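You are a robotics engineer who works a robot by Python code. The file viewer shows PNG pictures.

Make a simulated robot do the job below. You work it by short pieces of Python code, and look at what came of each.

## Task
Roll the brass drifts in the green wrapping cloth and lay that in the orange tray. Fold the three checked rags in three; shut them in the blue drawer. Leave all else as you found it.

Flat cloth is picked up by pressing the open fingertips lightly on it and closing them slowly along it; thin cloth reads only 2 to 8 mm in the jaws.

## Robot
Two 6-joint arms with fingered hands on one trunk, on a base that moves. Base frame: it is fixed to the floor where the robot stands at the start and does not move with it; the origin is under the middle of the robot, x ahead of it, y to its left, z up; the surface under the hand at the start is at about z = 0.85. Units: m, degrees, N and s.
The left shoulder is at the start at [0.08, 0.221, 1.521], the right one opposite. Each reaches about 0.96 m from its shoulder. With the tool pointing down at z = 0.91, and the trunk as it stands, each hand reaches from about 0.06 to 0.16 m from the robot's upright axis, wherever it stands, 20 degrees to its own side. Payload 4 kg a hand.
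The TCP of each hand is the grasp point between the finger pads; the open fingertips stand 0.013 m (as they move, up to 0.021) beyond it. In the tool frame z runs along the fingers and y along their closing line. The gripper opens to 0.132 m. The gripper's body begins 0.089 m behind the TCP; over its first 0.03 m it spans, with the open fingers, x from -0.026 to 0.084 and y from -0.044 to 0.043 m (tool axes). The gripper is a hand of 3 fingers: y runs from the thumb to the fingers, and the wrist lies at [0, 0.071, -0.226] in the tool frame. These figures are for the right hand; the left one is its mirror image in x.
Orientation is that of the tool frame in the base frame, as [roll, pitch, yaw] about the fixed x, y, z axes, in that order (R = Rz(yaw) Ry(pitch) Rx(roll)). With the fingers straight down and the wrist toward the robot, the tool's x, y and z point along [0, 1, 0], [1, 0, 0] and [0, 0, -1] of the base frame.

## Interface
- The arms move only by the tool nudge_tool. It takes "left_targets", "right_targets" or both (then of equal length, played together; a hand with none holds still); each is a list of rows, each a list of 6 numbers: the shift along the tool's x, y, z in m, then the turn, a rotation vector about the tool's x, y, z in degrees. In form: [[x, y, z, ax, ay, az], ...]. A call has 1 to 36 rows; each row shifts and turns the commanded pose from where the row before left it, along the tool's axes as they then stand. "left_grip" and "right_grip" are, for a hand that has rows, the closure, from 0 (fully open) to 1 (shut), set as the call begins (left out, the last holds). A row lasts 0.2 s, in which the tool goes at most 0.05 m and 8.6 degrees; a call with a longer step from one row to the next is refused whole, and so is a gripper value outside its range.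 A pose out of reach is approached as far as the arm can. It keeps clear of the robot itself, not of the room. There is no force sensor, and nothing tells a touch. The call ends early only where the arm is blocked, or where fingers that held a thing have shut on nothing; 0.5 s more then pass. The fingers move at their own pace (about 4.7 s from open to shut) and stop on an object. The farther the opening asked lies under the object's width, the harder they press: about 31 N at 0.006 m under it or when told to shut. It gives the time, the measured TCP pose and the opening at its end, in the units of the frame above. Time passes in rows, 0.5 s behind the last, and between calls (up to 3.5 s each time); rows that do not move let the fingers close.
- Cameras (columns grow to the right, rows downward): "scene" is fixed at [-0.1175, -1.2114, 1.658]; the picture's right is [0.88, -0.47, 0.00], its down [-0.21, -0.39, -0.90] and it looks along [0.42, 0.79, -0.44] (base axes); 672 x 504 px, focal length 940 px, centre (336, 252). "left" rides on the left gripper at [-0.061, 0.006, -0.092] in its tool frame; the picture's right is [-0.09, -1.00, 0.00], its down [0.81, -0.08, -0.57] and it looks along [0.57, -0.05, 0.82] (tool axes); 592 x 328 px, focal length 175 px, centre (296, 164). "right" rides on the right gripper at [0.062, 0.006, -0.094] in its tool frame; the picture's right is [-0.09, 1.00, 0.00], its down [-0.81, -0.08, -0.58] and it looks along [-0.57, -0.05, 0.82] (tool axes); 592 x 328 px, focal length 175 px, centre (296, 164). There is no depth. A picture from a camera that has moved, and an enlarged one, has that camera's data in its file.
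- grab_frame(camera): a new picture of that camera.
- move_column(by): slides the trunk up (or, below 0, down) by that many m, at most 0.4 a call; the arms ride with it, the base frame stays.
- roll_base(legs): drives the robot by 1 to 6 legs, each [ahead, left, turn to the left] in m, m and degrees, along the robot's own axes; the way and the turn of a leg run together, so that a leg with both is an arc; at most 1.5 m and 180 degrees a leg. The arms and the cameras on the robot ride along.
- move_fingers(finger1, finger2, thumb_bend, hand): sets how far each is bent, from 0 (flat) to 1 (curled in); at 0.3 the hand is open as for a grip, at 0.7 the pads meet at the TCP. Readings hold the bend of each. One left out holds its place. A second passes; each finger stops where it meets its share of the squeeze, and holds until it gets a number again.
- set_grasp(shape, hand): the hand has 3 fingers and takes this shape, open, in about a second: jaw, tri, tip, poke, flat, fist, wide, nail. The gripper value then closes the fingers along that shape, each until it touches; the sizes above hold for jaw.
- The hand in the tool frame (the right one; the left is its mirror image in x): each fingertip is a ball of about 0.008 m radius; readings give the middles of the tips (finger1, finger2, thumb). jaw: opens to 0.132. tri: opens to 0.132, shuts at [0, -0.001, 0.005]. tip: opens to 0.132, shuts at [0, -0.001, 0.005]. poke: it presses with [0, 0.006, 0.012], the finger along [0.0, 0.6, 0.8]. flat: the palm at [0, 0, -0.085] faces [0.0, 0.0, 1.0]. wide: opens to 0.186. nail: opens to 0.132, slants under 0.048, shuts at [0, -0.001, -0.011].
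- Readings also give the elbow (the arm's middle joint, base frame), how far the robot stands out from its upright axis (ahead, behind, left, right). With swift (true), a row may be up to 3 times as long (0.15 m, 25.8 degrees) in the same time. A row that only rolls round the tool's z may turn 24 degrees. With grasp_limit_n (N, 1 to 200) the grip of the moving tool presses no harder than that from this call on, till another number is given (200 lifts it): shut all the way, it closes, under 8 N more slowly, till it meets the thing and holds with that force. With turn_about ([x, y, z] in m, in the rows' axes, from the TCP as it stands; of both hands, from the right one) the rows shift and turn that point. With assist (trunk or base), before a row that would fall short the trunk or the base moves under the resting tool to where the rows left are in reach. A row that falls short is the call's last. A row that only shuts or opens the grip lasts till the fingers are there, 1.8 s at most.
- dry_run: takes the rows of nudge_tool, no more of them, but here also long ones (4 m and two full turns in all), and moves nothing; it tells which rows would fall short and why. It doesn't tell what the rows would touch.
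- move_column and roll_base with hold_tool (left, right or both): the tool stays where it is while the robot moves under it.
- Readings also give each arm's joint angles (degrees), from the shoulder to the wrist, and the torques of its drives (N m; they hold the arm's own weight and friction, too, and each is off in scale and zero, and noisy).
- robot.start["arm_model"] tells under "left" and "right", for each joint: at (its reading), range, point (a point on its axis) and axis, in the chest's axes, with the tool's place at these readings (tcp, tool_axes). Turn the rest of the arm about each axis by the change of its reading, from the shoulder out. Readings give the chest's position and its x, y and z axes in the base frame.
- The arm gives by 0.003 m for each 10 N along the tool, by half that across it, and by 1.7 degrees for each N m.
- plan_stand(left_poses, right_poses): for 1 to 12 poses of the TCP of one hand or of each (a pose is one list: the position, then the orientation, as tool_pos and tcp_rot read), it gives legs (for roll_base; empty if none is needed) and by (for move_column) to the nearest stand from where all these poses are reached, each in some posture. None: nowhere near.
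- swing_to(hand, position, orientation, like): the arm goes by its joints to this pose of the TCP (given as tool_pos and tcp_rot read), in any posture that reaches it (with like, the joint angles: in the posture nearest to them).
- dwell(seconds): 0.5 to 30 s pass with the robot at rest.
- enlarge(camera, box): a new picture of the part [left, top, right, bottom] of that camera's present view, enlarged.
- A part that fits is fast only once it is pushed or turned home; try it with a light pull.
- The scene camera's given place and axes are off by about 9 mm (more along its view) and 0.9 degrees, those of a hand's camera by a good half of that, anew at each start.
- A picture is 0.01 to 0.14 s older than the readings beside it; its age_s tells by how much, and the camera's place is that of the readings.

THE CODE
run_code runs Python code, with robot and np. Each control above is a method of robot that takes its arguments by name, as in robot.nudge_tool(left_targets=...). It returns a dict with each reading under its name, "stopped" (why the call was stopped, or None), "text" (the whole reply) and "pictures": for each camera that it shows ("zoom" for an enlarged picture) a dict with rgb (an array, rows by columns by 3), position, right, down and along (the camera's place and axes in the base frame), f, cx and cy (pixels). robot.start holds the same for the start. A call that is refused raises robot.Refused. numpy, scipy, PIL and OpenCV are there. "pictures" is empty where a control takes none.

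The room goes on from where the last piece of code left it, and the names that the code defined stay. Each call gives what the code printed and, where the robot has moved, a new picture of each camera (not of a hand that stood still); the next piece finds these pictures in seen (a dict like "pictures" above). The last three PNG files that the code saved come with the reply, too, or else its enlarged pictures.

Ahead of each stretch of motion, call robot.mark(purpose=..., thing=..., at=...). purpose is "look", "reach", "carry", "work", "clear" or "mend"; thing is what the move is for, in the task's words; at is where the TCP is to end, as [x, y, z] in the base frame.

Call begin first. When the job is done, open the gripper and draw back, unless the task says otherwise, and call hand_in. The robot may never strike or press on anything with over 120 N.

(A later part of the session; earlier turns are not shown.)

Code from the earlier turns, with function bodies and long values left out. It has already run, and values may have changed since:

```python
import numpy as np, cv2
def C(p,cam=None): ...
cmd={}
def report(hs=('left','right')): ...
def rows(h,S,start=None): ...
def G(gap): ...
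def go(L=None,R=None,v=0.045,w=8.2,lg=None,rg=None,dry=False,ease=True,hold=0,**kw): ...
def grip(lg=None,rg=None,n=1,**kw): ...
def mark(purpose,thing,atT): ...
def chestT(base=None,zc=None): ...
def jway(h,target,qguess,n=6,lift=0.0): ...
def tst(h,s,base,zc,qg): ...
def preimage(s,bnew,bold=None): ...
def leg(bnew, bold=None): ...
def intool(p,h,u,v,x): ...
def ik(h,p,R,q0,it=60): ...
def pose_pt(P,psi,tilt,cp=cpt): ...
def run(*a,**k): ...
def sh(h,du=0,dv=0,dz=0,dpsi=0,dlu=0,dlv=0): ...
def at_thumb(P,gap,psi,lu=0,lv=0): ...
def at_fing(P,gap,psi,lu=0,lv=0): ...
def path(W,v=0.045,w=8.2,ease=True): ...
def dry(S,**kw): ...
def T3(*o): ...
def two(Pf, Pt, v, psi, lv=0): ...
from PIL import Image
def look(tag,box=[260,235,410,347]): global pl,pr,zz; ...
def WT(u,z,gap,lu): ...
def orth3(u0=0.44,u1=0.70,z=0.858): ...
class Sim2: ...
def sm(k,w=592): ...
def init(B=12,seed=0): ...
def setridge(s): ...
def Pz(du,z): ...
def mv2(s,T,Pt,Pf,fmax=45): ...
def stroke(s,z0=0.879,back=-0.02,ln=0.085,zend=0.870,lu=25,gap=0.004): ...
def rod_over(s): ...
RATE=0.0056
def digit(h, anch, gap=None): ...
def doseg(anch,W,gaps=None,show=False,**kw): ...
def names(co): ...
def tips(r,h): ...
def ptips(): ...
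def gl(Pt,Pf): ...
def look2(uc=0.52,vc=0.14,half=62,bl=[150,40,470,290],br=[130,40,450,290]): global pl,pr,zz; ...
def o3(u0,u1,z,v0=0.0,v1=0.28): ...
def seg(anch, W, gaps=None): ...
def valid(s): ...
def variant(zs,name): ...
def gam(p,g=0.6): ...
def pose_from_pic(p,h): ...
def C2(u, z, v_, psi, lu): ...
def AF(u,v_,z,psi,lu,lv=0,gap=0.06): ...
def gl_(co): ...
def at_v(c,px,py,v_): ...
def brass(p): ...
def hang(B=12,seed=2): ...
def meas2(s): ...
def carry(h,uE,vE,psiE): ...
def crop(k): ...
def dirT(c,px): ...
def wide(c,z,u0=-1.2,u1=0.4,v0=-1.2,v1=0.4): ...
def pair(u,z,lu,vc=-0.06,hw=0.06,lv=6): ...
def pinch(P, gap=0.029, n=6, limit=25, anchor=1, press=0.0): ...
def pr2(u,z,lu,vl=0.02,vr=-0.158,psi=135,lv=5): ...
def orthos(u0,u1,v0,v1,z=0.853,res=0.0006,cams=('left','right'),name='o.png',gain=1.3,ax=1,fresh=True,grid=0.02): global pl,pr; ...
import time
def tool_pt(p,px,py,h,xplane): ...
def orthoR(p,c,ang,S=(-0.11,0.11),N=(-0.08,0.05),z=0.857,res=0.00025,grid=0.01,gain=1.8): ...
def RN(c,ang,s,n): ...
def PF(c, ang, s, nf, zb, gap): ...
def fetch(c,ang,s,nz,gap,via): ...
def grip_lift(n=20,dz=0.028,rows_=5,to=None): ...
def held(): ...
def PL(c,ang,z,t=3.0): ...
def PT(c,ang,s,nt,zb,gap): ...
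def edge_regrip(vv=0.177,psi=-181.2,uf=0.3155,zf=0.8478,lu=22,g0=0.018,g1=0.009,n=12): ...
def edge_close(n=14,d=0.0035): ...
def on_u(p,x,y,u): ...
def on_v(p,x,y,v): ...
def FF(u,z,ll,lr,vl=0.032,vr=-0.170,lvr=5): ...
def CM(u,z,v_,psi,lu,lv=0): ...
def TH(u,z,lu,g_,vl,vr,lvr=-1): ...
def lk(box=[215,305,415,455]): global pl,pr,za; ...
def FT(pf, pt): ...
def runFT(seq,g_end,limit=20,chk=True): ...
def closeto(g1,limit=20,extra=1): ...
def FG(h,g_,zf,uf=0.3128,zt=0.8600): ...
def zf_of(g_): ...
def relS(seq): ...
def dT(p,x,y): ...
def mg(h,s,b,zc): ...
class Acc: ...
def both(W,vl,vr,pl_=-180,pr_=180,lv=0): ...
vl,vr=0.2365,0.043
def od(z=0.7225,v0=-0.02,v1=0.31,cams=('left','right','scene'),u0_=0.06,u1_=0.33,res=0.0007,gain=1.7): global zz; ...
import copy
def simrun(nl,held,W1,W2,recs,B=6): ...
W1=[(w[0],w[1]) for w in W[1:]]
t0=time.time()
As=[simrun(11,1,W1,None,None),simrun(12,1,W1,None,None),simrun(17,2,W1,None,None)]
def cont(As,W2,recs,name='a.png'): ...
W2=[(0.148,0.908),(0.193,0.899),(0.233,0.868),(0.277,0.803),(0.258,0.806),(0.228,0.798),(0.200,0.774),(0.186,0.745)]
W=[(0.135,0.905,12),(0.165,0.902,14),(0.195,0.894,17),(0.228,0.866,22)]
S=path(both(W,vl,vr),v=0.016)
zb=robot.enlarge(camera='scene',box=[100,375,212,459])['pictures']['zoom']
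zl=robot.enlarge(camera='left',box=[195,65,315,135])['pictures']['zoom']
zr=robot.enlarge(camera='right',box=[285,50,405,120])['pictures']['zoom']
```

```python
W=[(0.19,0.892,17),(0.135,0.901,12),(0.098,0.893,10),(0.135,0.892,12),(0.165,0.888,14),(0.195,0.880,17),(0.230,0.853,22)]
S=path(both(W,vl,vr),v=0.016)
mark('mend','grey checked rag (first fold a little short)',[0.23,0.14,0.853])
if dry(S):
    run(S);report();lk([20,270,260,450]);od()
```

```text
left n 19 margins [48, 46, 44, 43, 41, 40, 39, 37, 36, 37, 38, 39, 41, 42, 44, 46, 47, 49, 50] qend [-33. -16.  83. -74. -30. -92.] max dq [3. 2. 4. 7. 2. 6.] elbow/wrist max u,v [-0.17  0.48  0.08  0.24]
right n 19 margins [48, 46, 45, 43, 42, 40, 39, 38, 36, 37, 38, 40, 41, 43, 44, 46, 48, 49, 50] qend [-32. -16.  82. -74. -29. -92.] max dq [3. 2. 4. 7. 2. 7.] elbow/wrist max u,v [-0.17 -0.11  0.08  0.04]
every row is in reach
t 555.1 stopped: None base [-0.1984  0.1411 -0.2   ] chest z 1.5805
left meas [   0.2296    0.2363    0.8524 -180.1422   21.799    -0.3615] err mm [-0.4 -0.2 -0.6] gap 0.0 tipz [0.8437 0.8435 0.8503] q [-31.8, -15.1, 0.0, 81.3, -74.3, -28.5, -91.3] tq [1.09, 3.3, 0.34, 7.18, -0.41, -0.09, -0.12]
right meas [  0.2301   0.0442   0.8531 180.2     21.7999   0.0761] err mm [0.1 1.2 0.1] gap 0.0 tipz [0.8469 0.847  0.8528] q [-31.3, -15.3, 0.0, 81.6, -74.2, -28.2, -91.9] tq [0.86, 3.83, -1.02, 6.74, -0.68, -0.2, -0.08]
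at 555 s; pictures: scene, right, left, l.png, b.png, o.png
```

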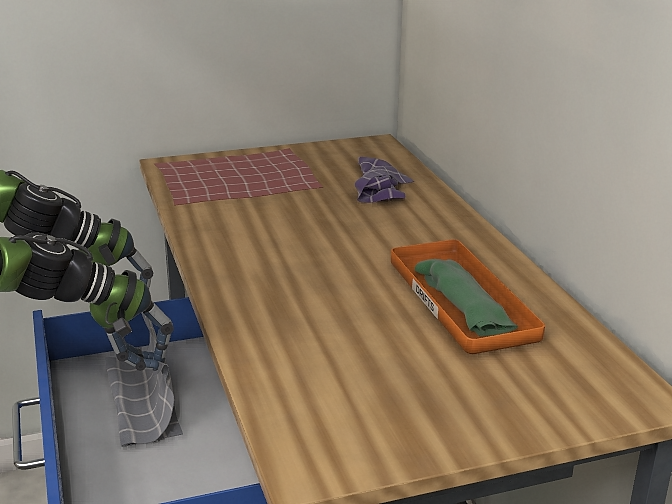

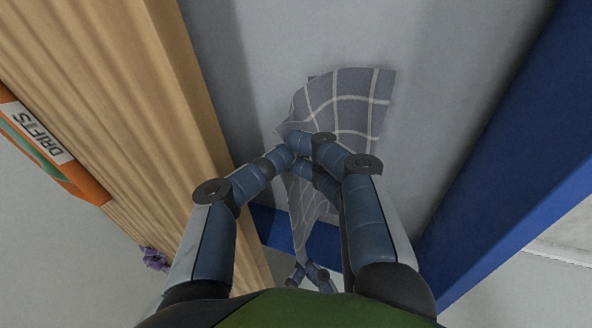

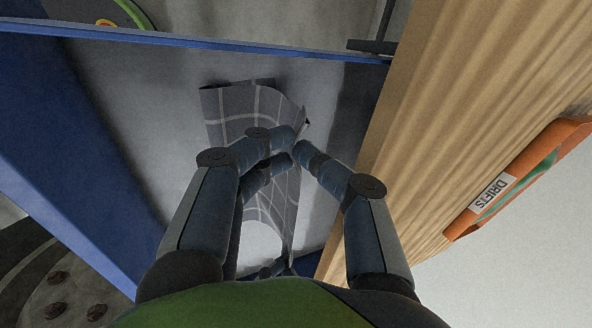

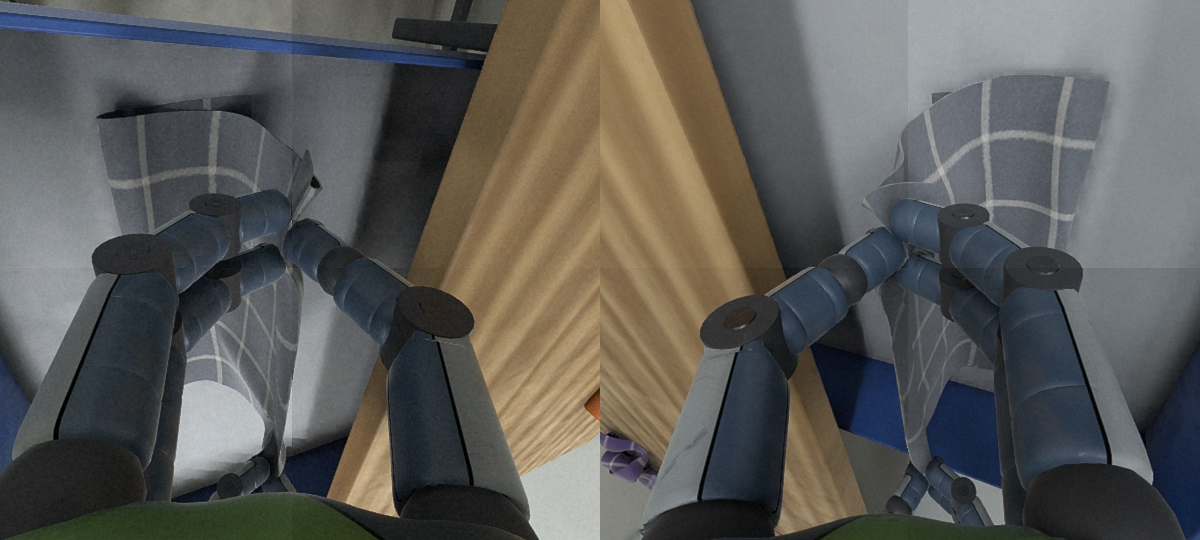

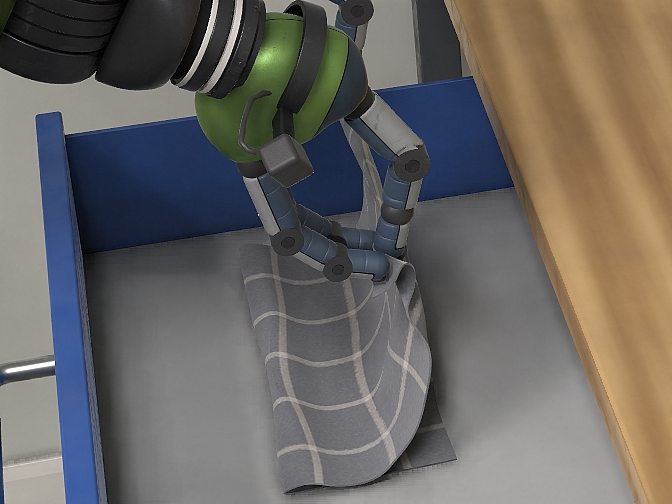

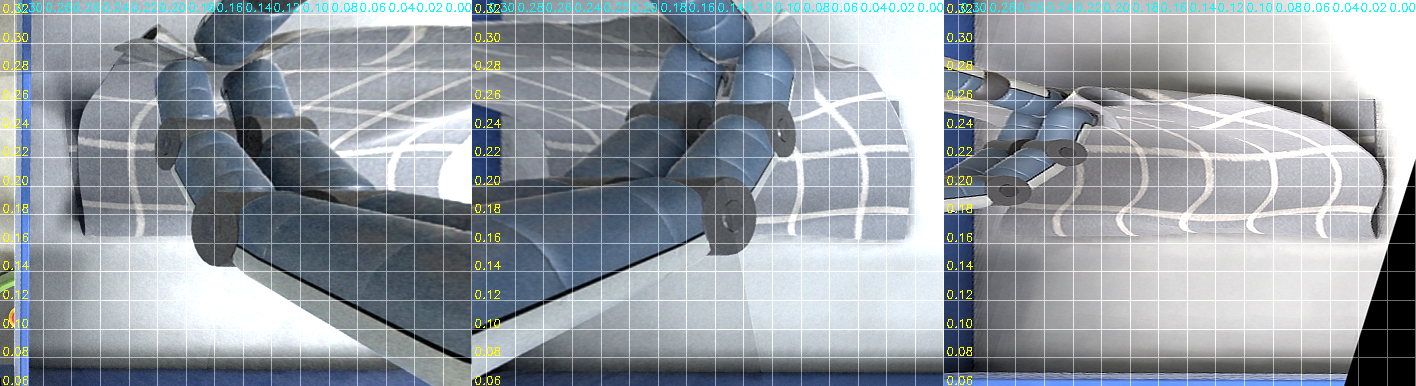

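```python
W=[(0.258,0.838,26),(0.273,0.824,28)]
S=path(both(W,vl,vr),v=0.014)
mark('work','grey checked rag (fold in three in the blue drawer)',[0.273,0.14,0.824])
if dry(S):
    run(S);report();lk([20,270,260,450])
    zb=robot.enlarge(camera='scene',box=[100,355,239,459])['pictures']['zoom'];Image.fromarray(gam(zb,0.7)).save('b.png')
```

```text
left n 5 margins [51, 52, 54, 56, 57] qend [ -30.   -9.   67. -102.  -28.  -65.] max dq [1. 2. 4. 7. 1. 7.] elbow/wrist max u,v [-0.13  0.4   0.1   0.24]
right n 5 margins [51, 53, 54, 56, 57] qend [ -29.   -9.   67. -103.  -27.  -64.] max dq [1. 2. 4. 8. 1. 8.] elbow/wrist max u,v [-0.13 -0.09  0.11  0.04]
every row is in reach
t 556.7 stopped: None base [-0.1984  0.1411 -0.2   ] chest z 1.5805
left meas [   0.2727    0.2361    0.8236 -180.3      27.6996   -0.145 ] err mm [-0.3 -0.4 -0.4] gap 0.0 tipz [0.8145 0.8141 0.8223] q [-29.1, -7.6, 0.0, 65.6, -103.7, -27.4, -63.0] tq [1.58, 5.54, 0.1, 6.44, -0.35, -0.46, -0.11]
right meas [  0.2736   0.0442   0.8245 180.175   28.0995   0.1899] err mm [0.6 1.2 0.5] gap 0.0 tipz [0.8181 0.8182 0.825 ] q [-28.5, -7.8, 0.0, 65.8, -105.0, -27.1, -61.9] tq [1.06, 7.86, 0.01, 6.4, -0.44, -0.56, -0.08]
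at 557 s; pictures: scene, right, left, l.png, b.png
```

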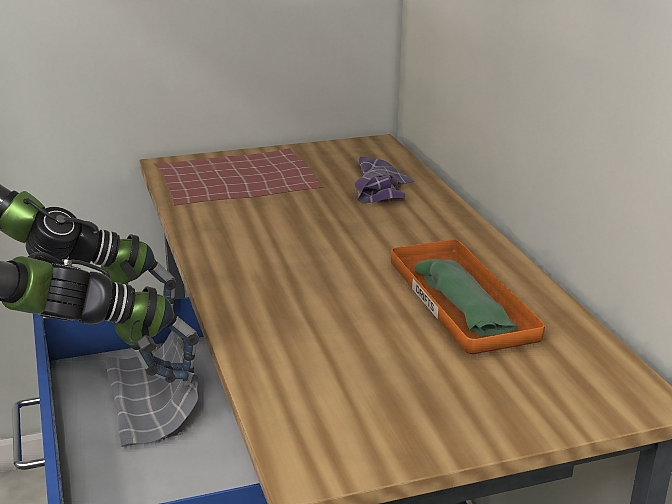

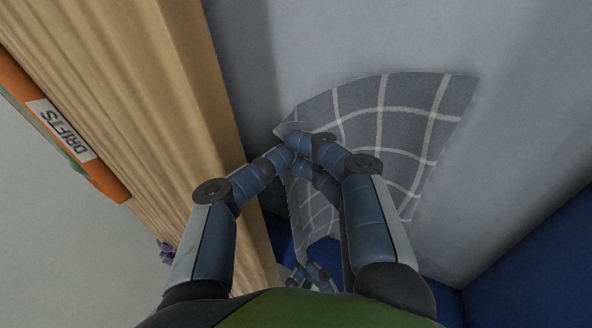

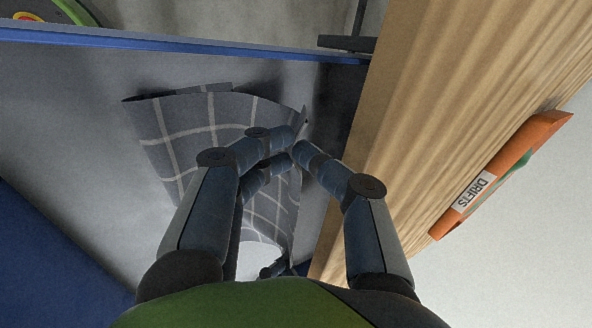

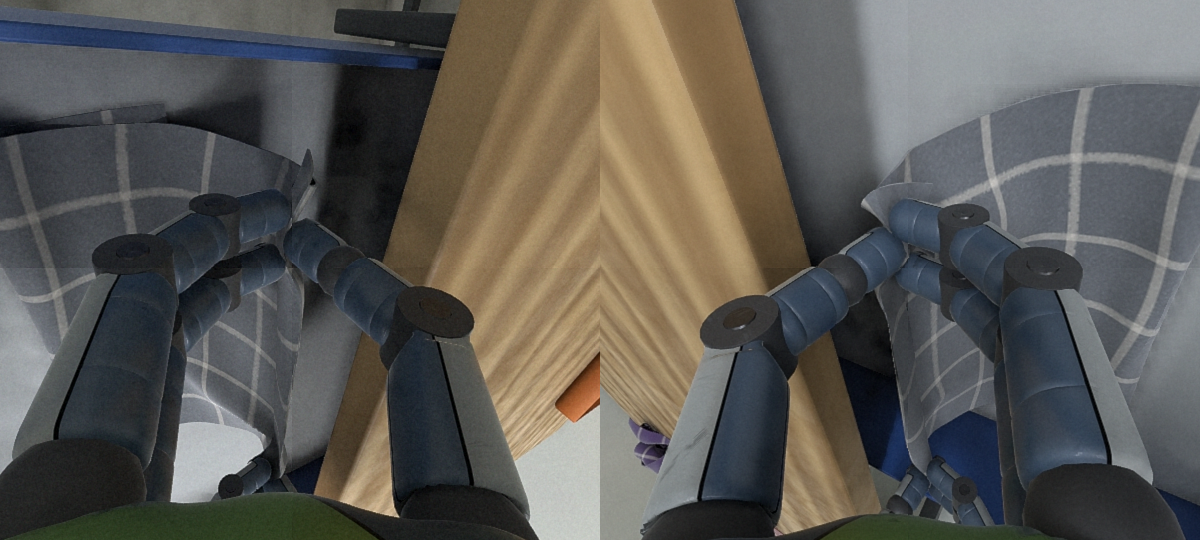

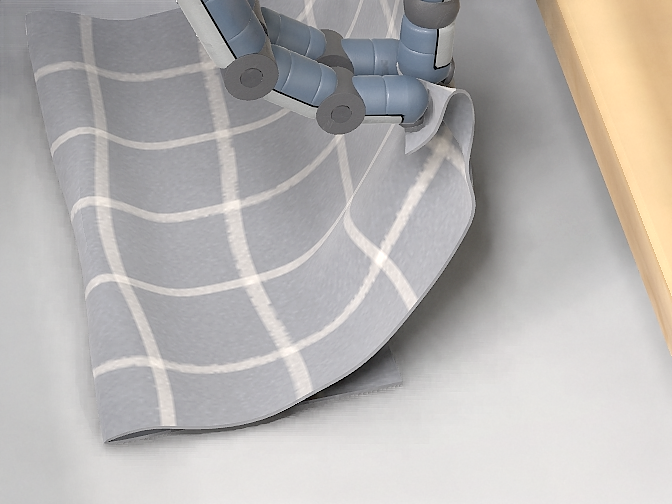

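```python
zC=C(zb,'scene')
Pf=np.array([on_v(zC,x,y,v_) for x,y,v_ in [(105,441,.02),(168,428,.02),(220,428,.02),(262,420,.019),(306,399,.019),(360,370,.018),(415,303,.018),(470,215,.018),(468,170,.02),(470,100,.022),(450,90,.022),(406,153,.022)]])
print(np.c_[Pf,0.099+np.r_[0,np.cumsum(np.linalg.norm(np.diff(Pf,axis=0),axis=1))]].round(4));print(on_v(zC,401,385,0.02))
```

```text
[[0.1644 0.02   0.7131 0.099 ]
 [0.1849 0.02   0.7135 0.1195]
 [0.2016 0.02   0.7096 0.1367]
 [0.2154 0.019  0.7104 0.1505]
 [0.2303 0.019  0.7156 0.1663]
 [0.2486 0.018  0.724  0.1865]
 [0.2684 0.018  0.7469 0.2167]
 [0.2884 0.018  0.7781 0.2538]
 [0.289  0.02   0.7945 0.2703]
 [0.2915 0.022  0.8203 0.2963]
 [0.2852 0.022  0.8255 0.3045]
 [0.2695 0.022  0.804  0.3311]]
[0.262  0.02   0.7132]
at 557 s; pictures: none, as the robot has not moved
```

```python
W=[(0.266,0.816,24),(0.238,0.811,17),(0.212,0.795,10),(0.193,0.770,4)]
S=path(both(W,vl,vr),v=0.013,w=5)
mark('work','grey checked rag (fold in three in the blue drawer)',[0.185,0.14,0.745])
if dry(S):
    run(S);report();lk([20,270,260,450])
    zb=robot.enlarge(camera='scene',box=[85,355,224,459])['pictures']['zoom'];Image.fromarray(gam(zb,0.7)).save('b.png')
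```

```text
left n 9 margins [57, 57, 56, 55, 55, 56, 56, 57, 58] qend [ -29.   -8.   67.  -48.  -27. -113.] max dq [ 0.  1.  2. 12.  1. 11.] elbow/wrist max u,v [-0.13  0.38  0.11  0.24]
right n 9 margins [58, 57, 56, 56, 56, 56, 57, 57, 58] qend [ -29.   -8.   66.  -48.  -26. -113.] max dq [ 0.  1.  2. 12.  1. 11.] elbow/wrist max u,v [-0.13 -0.09  0.11  0.04]
every row is in reach
t 559.0 stopped: None base [-0.1984  0.1411 -0.2   ] chest z 1.5805
left meas [   0.1929    0.2363    0.7695 -179.893     4.0004   -0.1927] err mm [-0.1 -0.2 -0.5] gap 0.0 tipz [0.7629 0.7626 0.765 ] q [-29.0, -7.3, 0.0, 65.2, -49.7, -26.1, -111.5] tq [0.96, 4.04, 0.02, 6.4, -0.37, -0.05, -0.14]
right meas [  0.1936   0.0437   0.7703 180.1066   3.8004  -0.1931] err mm [0.6 0.7 0.3] gap 0.0 tipz [0.7652 0.7645 0.7676] q [-28.3, -7.4, 0.0, 65.6, -48.7, -26.1, -113.2] tq [1.22, 6.46, -0.45, 5.64, -0.58, 0.0, -0.07]
at 559 s; pictures: scene, right, left, l.png, b.png
```

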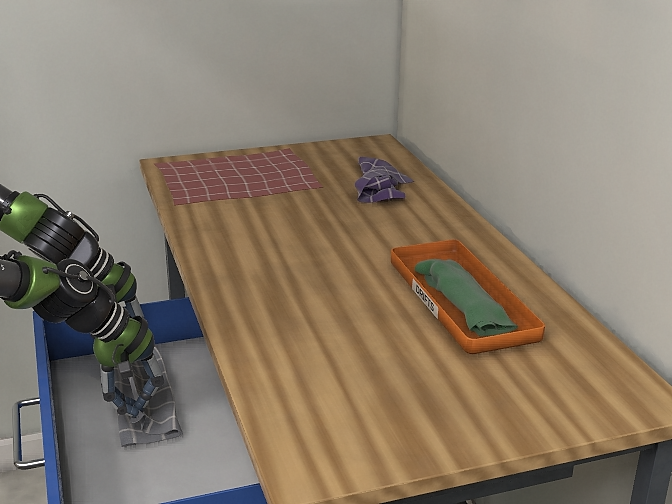

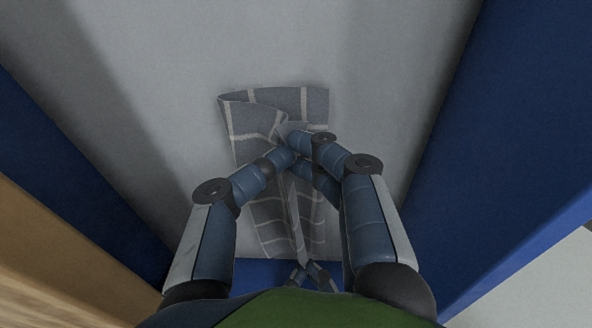

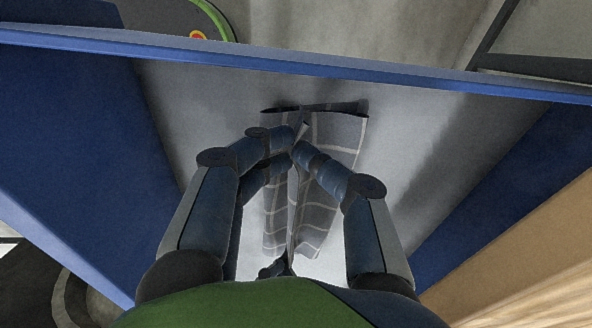

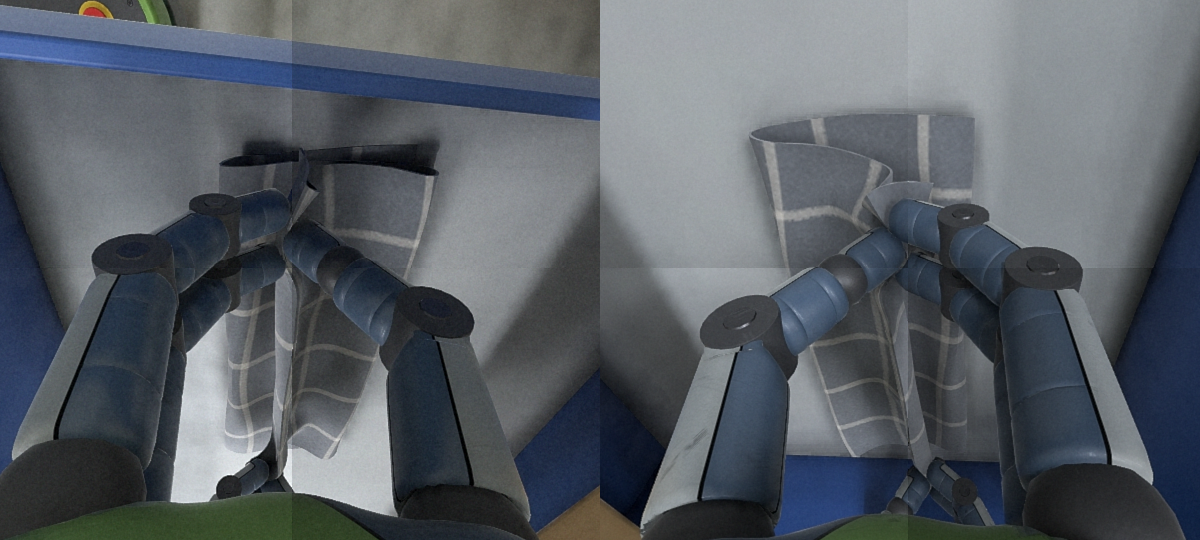

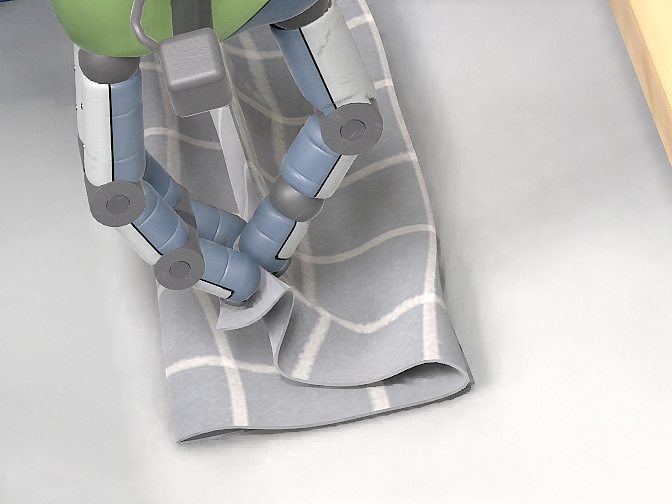

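```python
W=[(0.186,0.756,1),(0.184,0.745,0)]
run(path(both(W,vl,vr),v=0.009,w=4))
def unpinch(P,gap=0.029,anchor=0,n=6,dz=0.0):
    S={}
    for h in P:
        a=np.radians(cmd[h][3]); d=-np.array([np.cos(a),np.sin(a),0,0,0,0])*(gap/2)*(2*anchor-1)
        S[h]=np.array([cmd[h]+(d+[0,0,dz,0,0,0])*min(1,k/(gap/RATE)) for k in range(1,n+1)])
    return run(S,**{('lg' if h=='left' else 'rg'):G(gap) for h in P})
mark('clear','grey checked rag',[0.165,0.14,0.80])
unpinch(['left','right'],dz=-0.002);report();ptips();lk([20,270,260,450])
zb=robot.enlarge(camera='scene',box=[70,355,209,459])['pictures']['zoom'];Image.fromarray(gam(zb,0.7)).save('b.png')
```

```text
t 561.7 stopped: None base [-0.1984  0.1411 -0.2   ] chest z 1.5805
left meas [   0.1694    0.2367    0.7424 -179.7997    0.2007   -0.1993] err mm [-0.1  0.2 -0.6] gap 0.0286 tipz [0.7374 0.7365 0.7378] q [-29.8, -5.6, 0.0, 58.7, -49.5, -25.0, -109.5] tq [0.25, 6.08, 0.0, 5.72, -0.17, 0.17, -0.02]
right meas [  0.1697   0.0437   0.7431 180.1001  -0.1002   0.0998] err mm [0.2 0.7 0.1] gap 0.0305 tipz [0.7382 0.7382 0.7392] q [-29.0, -5.8, 0.0, 59.2, -48.0, -24.6, -111.8] tq [0.56, 8.46, -0.52, 5.19, -0.39, 0.08, 0.07]
left fingers [0.1469 0.2371 0.7369] thumb [0.1936 0.2365 0.7378]
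right fingers [0.146  0.0434 0.7382] thumb [0.1936 0.044  0.7392]
at 562 s; pictures: scene, right, left, l.png, b.png
```

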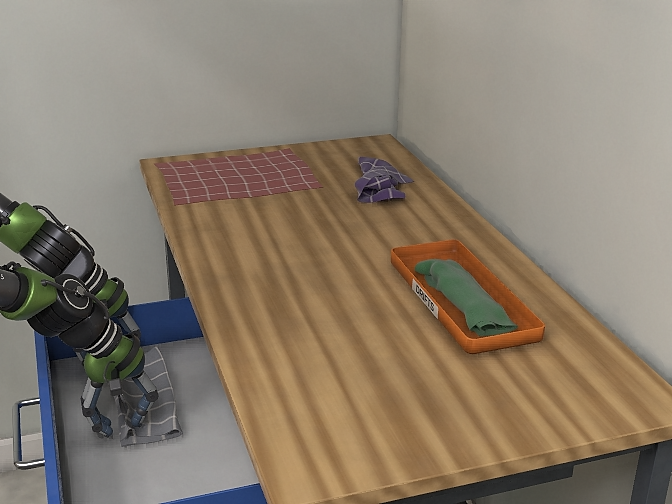

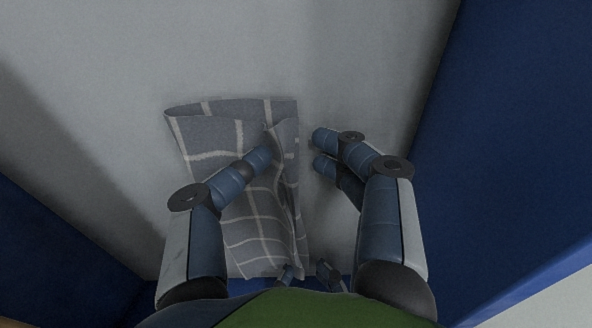

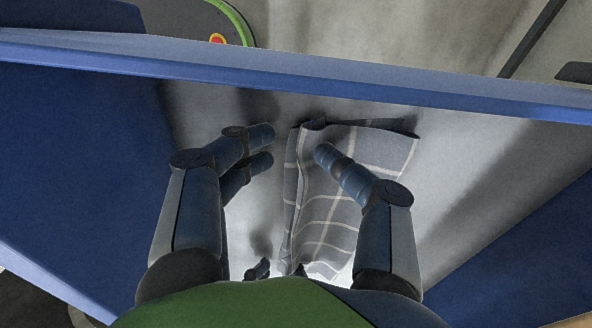

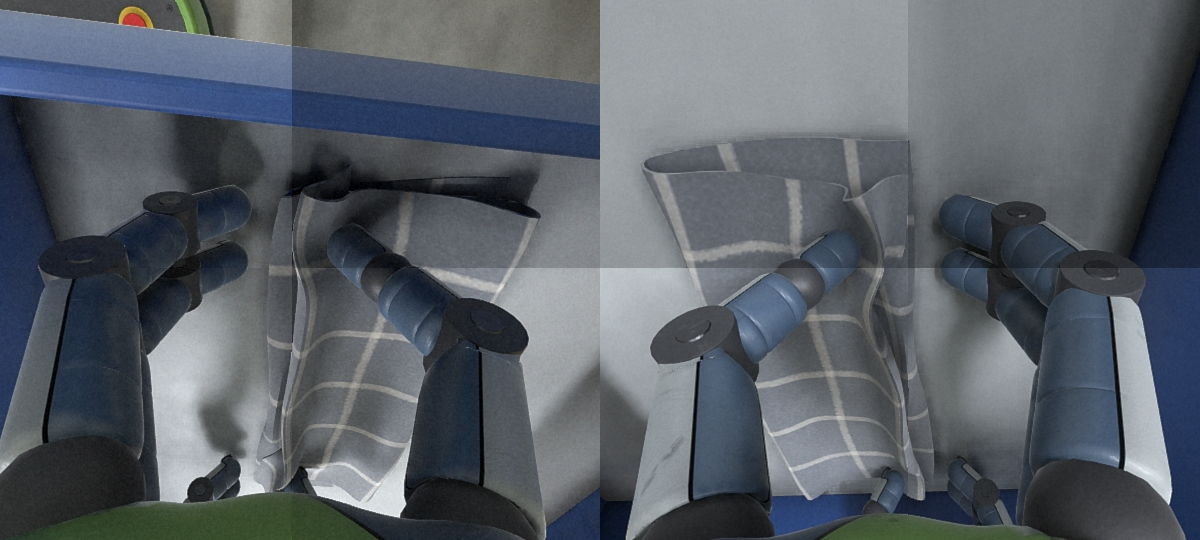

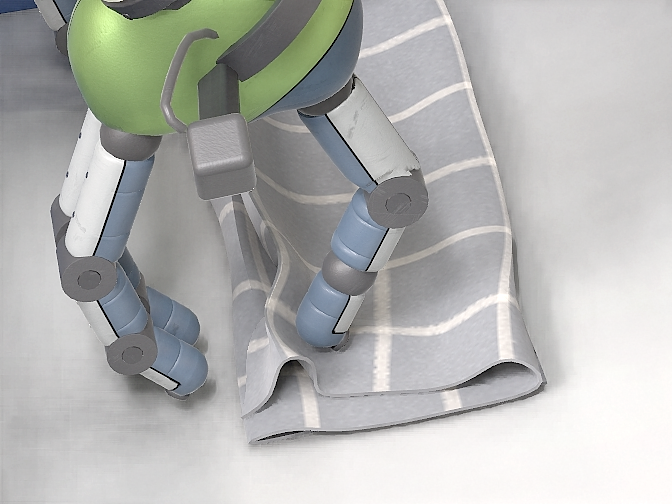

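```python
zl=robot.enlarge(camera='left',box=[245,100,365,200])['pictures']['zoom'];zr=robot.enlarge(camera='right',box=[230,90,350,190])['pictures']['zoom']
Image.fromarray(np.hstack([gam(zl,0.55),gam(zr,0.6)])).save('l.png')
od(z=0.730,res=0.0005,u0_=0.11,u1_=0.28,v0=0.0,v1=0.28,cams=('left','right'),gain=2)
print(zl['rgb'].shape)
```

```text
(328, 592, 3)
at 562 s; pictures: l.png, o.png
```

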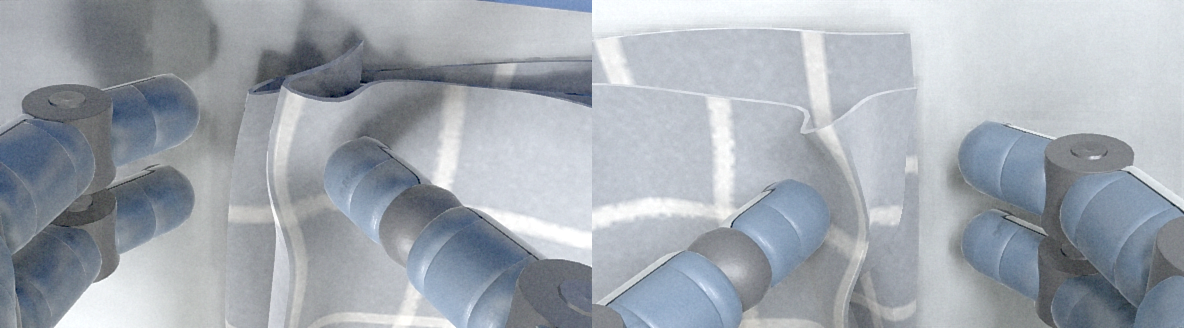

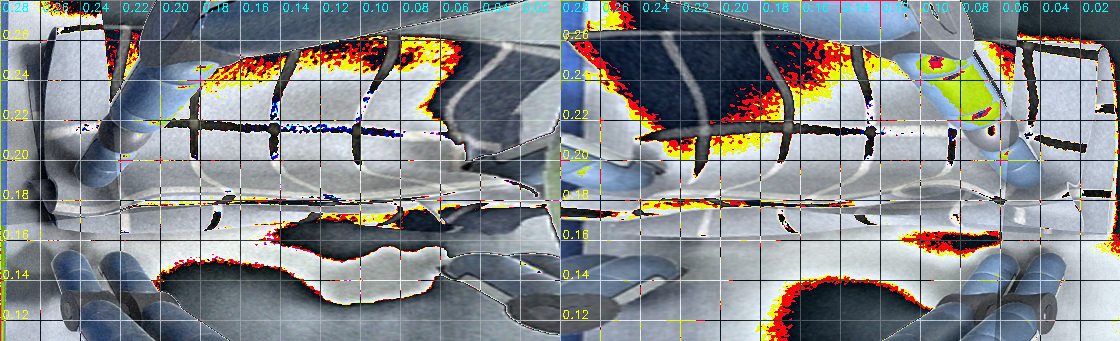

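```python
mark('work','grey checked rag (smooth the top layer)',[0.19,0.14,0.736])
L=[[0.176,vl,0.747,-180,2,0],[0.186,vl,0.745,-180,2,0],[0.190,vl,0.741,-180,2,0],[0.190,vl,0.7365,-180,2,0]]
R=[[0.174,vr,0.755,180,2,0],[0.187,vr,0.755,180,2,0],[0.190,vr,0.746,180,2,0],[0.190,vr,0.7365,180,2,0]]
go(L=L,R=R,v=[0.012,0.012,0.008,0.005]);report();ptips();lk([20,270,260,450])
zb=robot.enlarge(camera='scene',box=[70,355,209,459])['pictures']['zoom'];Image.fromarray(gam(zb,0.7)).save('b.png')
```

```text
t 563.5 stopped: None base [-0.1985  0.1411 -0.2   ] chest z 1.5806
left meas [   0.1901    0.2366    0.7364 -179.8965    2.0003   -0.1964] err mm [ 0.1  0.1 -0.1] gap 0.0286 tipz [0.7307 0.7297 0.7333] q [-28.4, -2.4, 0.0, 53.5, -57.0, -22.2, -103.0] tq [0.28, 6.6, 0.14, 5.0, -0.12, 0.2, 0.02]
right meas [  0.1906   0.0439   0.7367 180.1017   1.9002  -0.0966] err mm [0.6 0.9 0.2] gap 0.0306 tipz [0.7307 0.7309 0.7336] q [-27.8, -2.6, 0.0, 53.7, -56.3, -22.1, -104.4] tq [0.05, 8.81, -0.6, 4.13, -0.2, 0.23, -0.01]
left fingers [0.1677 0.237  0.7302] thumb [0.2129 0.2366 0.7333]
right fingers [0.1676 0.0437 0.7308] thumb [0.2146 0.0442 0.7336]
at 564 s; pictures: scene, right, left, l.png, b.png
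```

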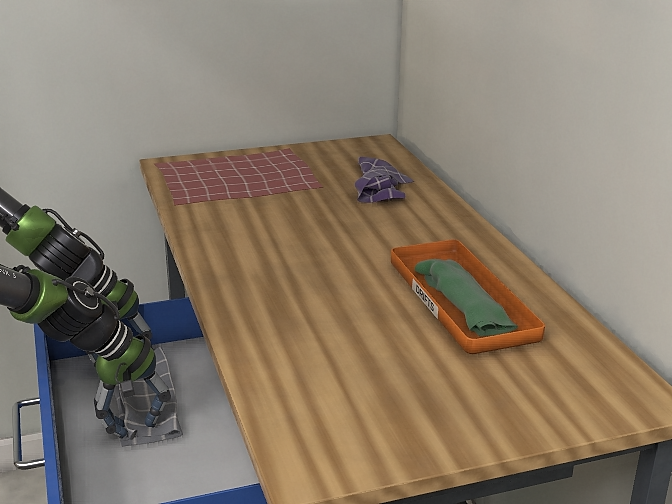

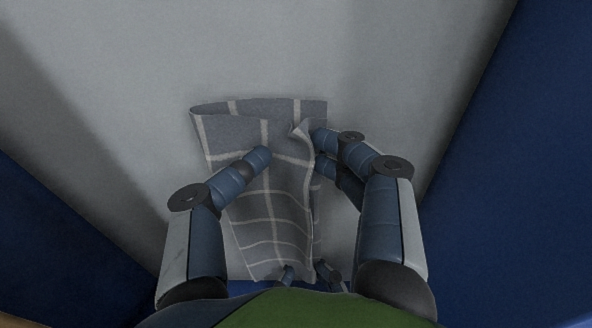

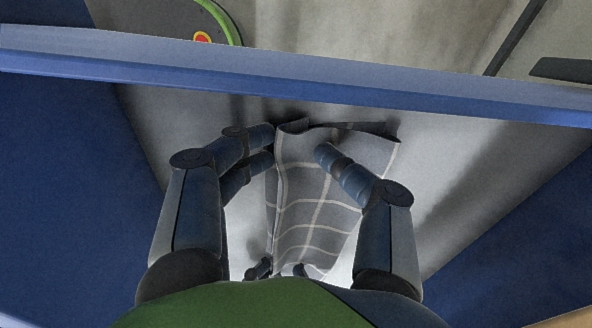

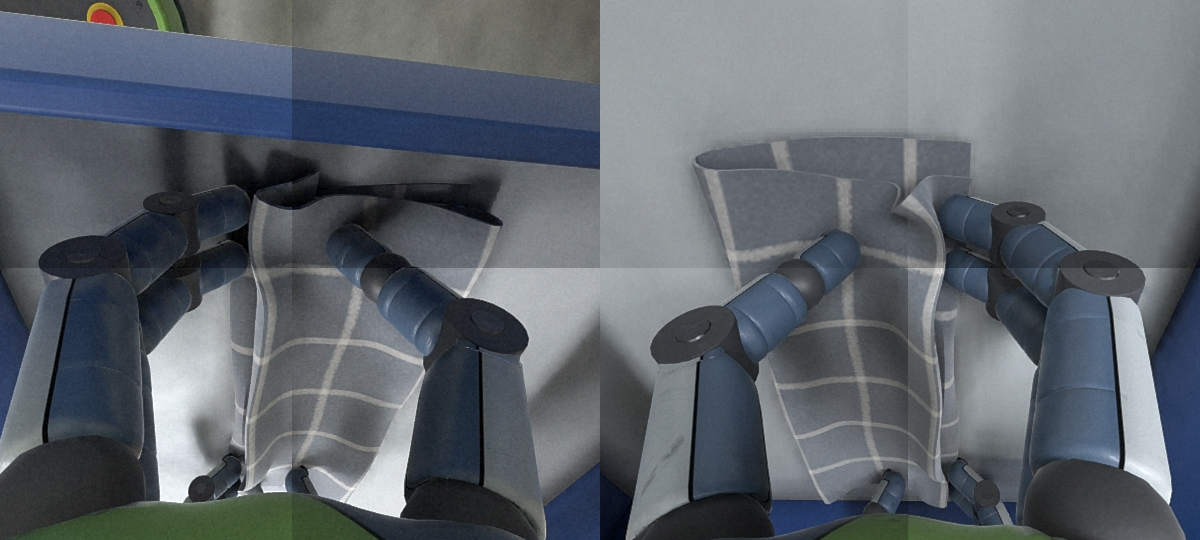

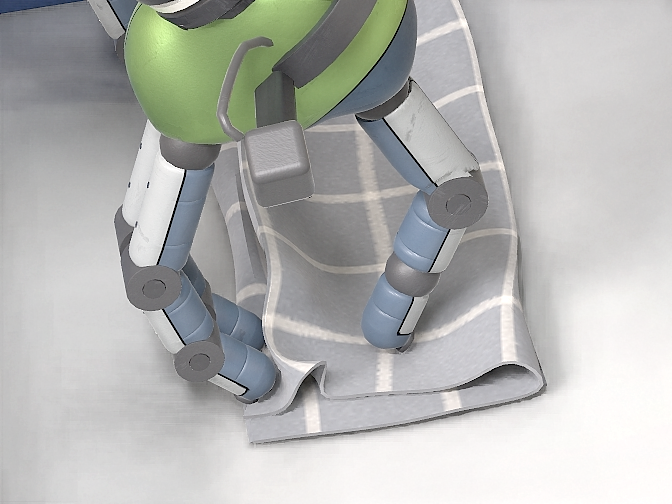

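```python
go(L=[[0.190,vl,0.7333,-180,0.3,0]],R=[[0.190,vr,0.7333,180,0.3,0]],v=0.004);report();ptips()
def spread(P,g0,g1,anchor=1,extra=1,**kw):
    n=int(np.ceil(abs(g1-g0)/RATE))+extra;S={}
    for h in P:
        a=np.radians(cmd[h][3]); d=-np.array([np.cos(a),np.sin(a),0,0,0,0])*((g1-g0)/2)*(2*anchor-1)
        S[h]=np.array([cmd[h]+d*min(1,k/(abs(g1-g0)/RATE)) for k in range(1,n+1)])
    return run(S,**{('lg' if h=='left' else 'rg'):G(g1) for h in P},**kw)
spread(['left','right'],0.0295,0.066);report();ptips();lk([20,270,260,450])
zb=robot.enlarge(camera='scene',box=[85,355,224,459])['pictures']['zoom'];Image.fromarray(gam(zb,0.7)).save('b.png')
```

```text
t 564.3 stopped: None base [-0.1985  0.1411 -0.2   ] chest z 1.5808
left meas [   0.1915    0.2361    0.7359 -179.8986    0.8003   -0.1986] err mm [ 1.5 -0.4  2.6] gap 0.0289 tipz [0.7306 0.7297 0.7319] q [-27.8, -1.5, 0.0, 52.6, -53.5, -22.2, -106.8] tq [0.11, 3.69, 0.27, 3.5, 0.23, 0.26, 0.1]
right meas [  0.1912   0.0443   0.736  180.1003   0.2003  -0.1996] err mm [1.2 1.3 2.7] gap 0.0301 tipz [0.7307 0.7309 0.7322] q [-27.2, -1.5, 0.0, 52.8, -51.4, -22.3, -109.5] tq [-0.18, 6.25, -0.99, 2.2, 0.22, 0.27, 0.1]
left fingers [0.169  0.2366 0.7302] thumb [0.2136 0.2371 0.7319]
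right fingers [0.1681 0.0441 0.7308] thumb [0.2151 0.0446 0.7322]
t 566.5 stopped: None base [-0.1984  0.1411 -0.2   ] chest z 1.5806
left meas [   0.21      0.2359    0.7356 -179.9971    1.1      -0.3   ] err mm [ 1.8 -0.6  2.3] gap 0.0658 tipz [0.729  0.7294 0.7323] q [-26.2, 1.1, 0.0, 49.5, -54.4, -20.6, -107.0] tq [0.58, 4.05, 0.27, 1.91, 0.29, -0.1, 0.01]
right meas [  0.2094   0.0444   0.7357 180.1      0.7      0.0012] err mm [1.2 1.4 2.4] gap 0.0638 tipz [0.7302 0.7301 0.7307] q [-25.6, 0.9, 0.0, 49.9, -52.7, -20.8, -109.3] tq [0.4, 6.84, -0.85, 3.31, 0.0, -0.24, -0.08]
left fingers [0.169  0.2358 0.7292] thumb [0.2516 0.2361 0.7323]
right fingers [0.1683 0.0437 0.7301] thumb [0.2494 0.0437 0.7307]
at 566 s; pictures: scene, right, left, l.png, b.png
```

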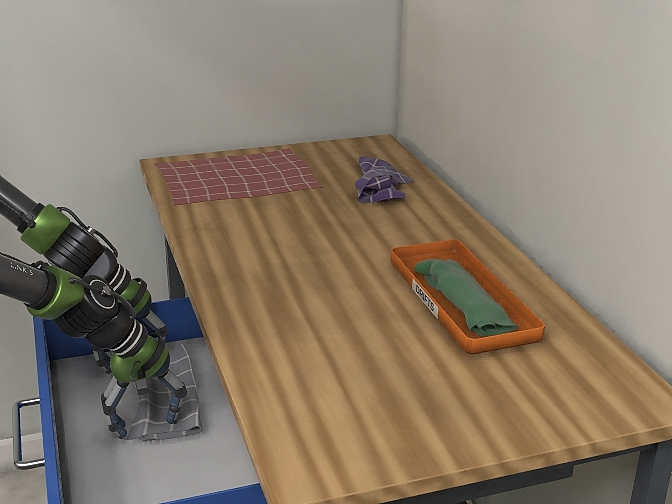

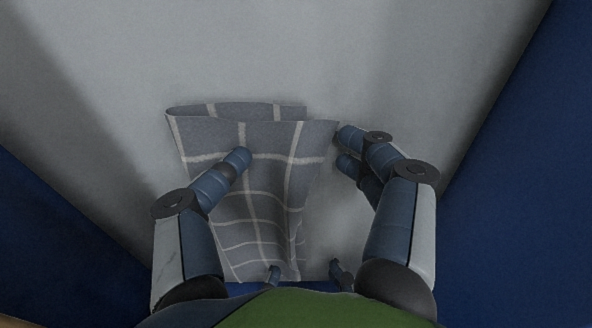

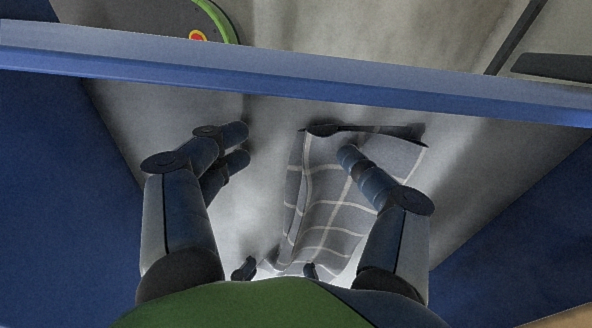

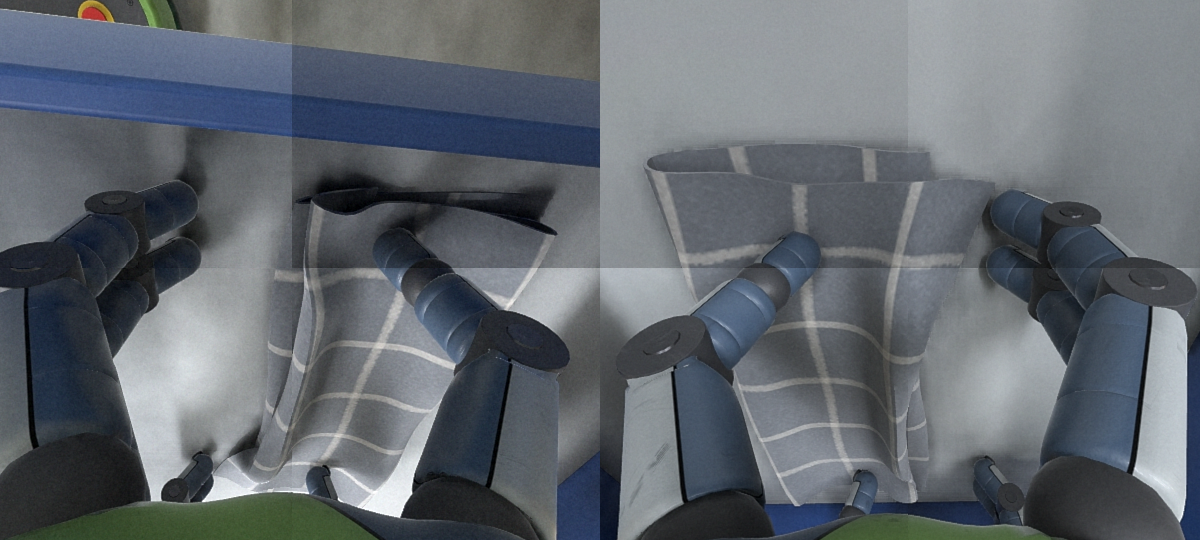

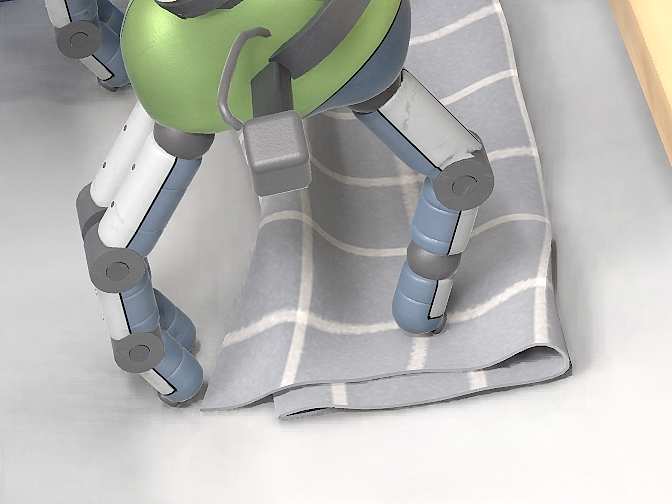

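```python
zl=robot.enlarge(camera='left',box=[280,105,390,166])['pictures']['zoom'];zr=robot.enlarge(camera='right',box=[235,235,345,296])['pictures']['zoom']
zl2=robot.enlarge(camera='left',box=[230,150,430,261])['pictures']['zoom']
Image.fromarray(np.vstack([np.hstack([gam(zl,0.45),gam(zr,0.6)]),np.hstack([gam(zl2,0.6),gam(zl2,0.6)*0])])).save('l.png')
od(z=0.728,res=0.0005,u0_=0.14,u1_=0.32,v0=0.0,v1=0.28,cams=('left','right'),gain=1.8)
```

```text
at 566 s; pictures: l.png, o.png
```

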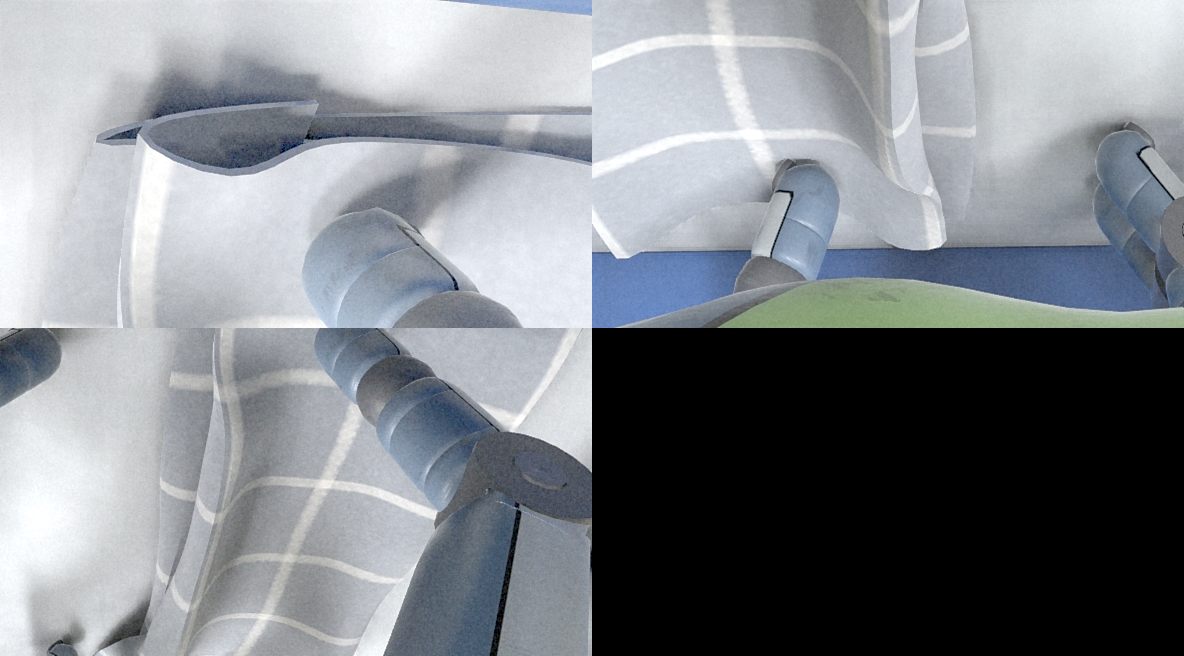

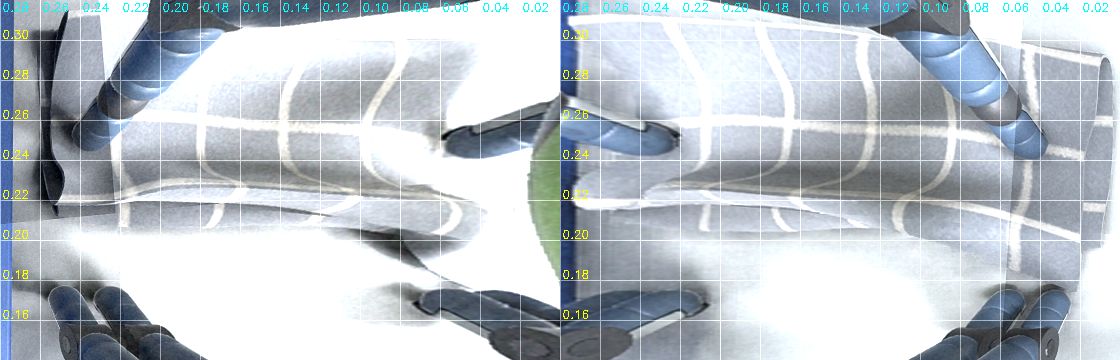

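```python
mark('mend','grey checked rag (corner tucked under)',[0.247,0.215,0.734])
g0,g1=0.066,0.020;n=9
S=[]
for k in range(1,n+1):
    f=min(1,k/4);S.append(at_thumb([0.2516+0.013*k/n,vl+(0.216-vl)*f,0.7323+0.0115*min(1,k/2)],max(g1,g0-RATE*k),-180,0))
for z in (0.741,0.737,0.733,0.7295): S.append(at_thumb([0.2646,0.216,z],g1,-180,0))
run({'left':np.array(S)},lg=G(g1));report(['left']);ptips()
lk([20,270,260,450])
zl=robot.enlarge(camera='left',box=[220,85,400,185])['pictures']['zoom'];zr=robot.enlarge(camera='right',box=[215,215,365,298])['pictures']['zoom']
Image.fromarray(np.hstack([gam(zl,0.5),gam(zr,0.6)])).save('l.png')
```

```text
t 569.7 stopped: None base [-0.1986  0.1412 -0.2   ] chest z 1.5808
left meas [   0.2463    0.2154    0.736  -180.0002    0.2       0.1   ] err mm [ 0.7 -0.6  2.5] gap 0.0214 tipz [0.7316 0.7321 0.7321] q [-26.5, 9.9, 0.0, 38.2, -57.5, -20.0, -103.4] tq [1.03, 5.89, 0.23, 1.88, 0.38, 0.58, 0.13]
left fingers [0.2291 0.2159 0.7318] thumb [0.2656 0.215  0.7321]
right fingers [0.1672 0.0434 0.7295] thumb [0.2521 0.0445 0.7324]
at 570 s; pictures: scene, left, b.png, l.png
```

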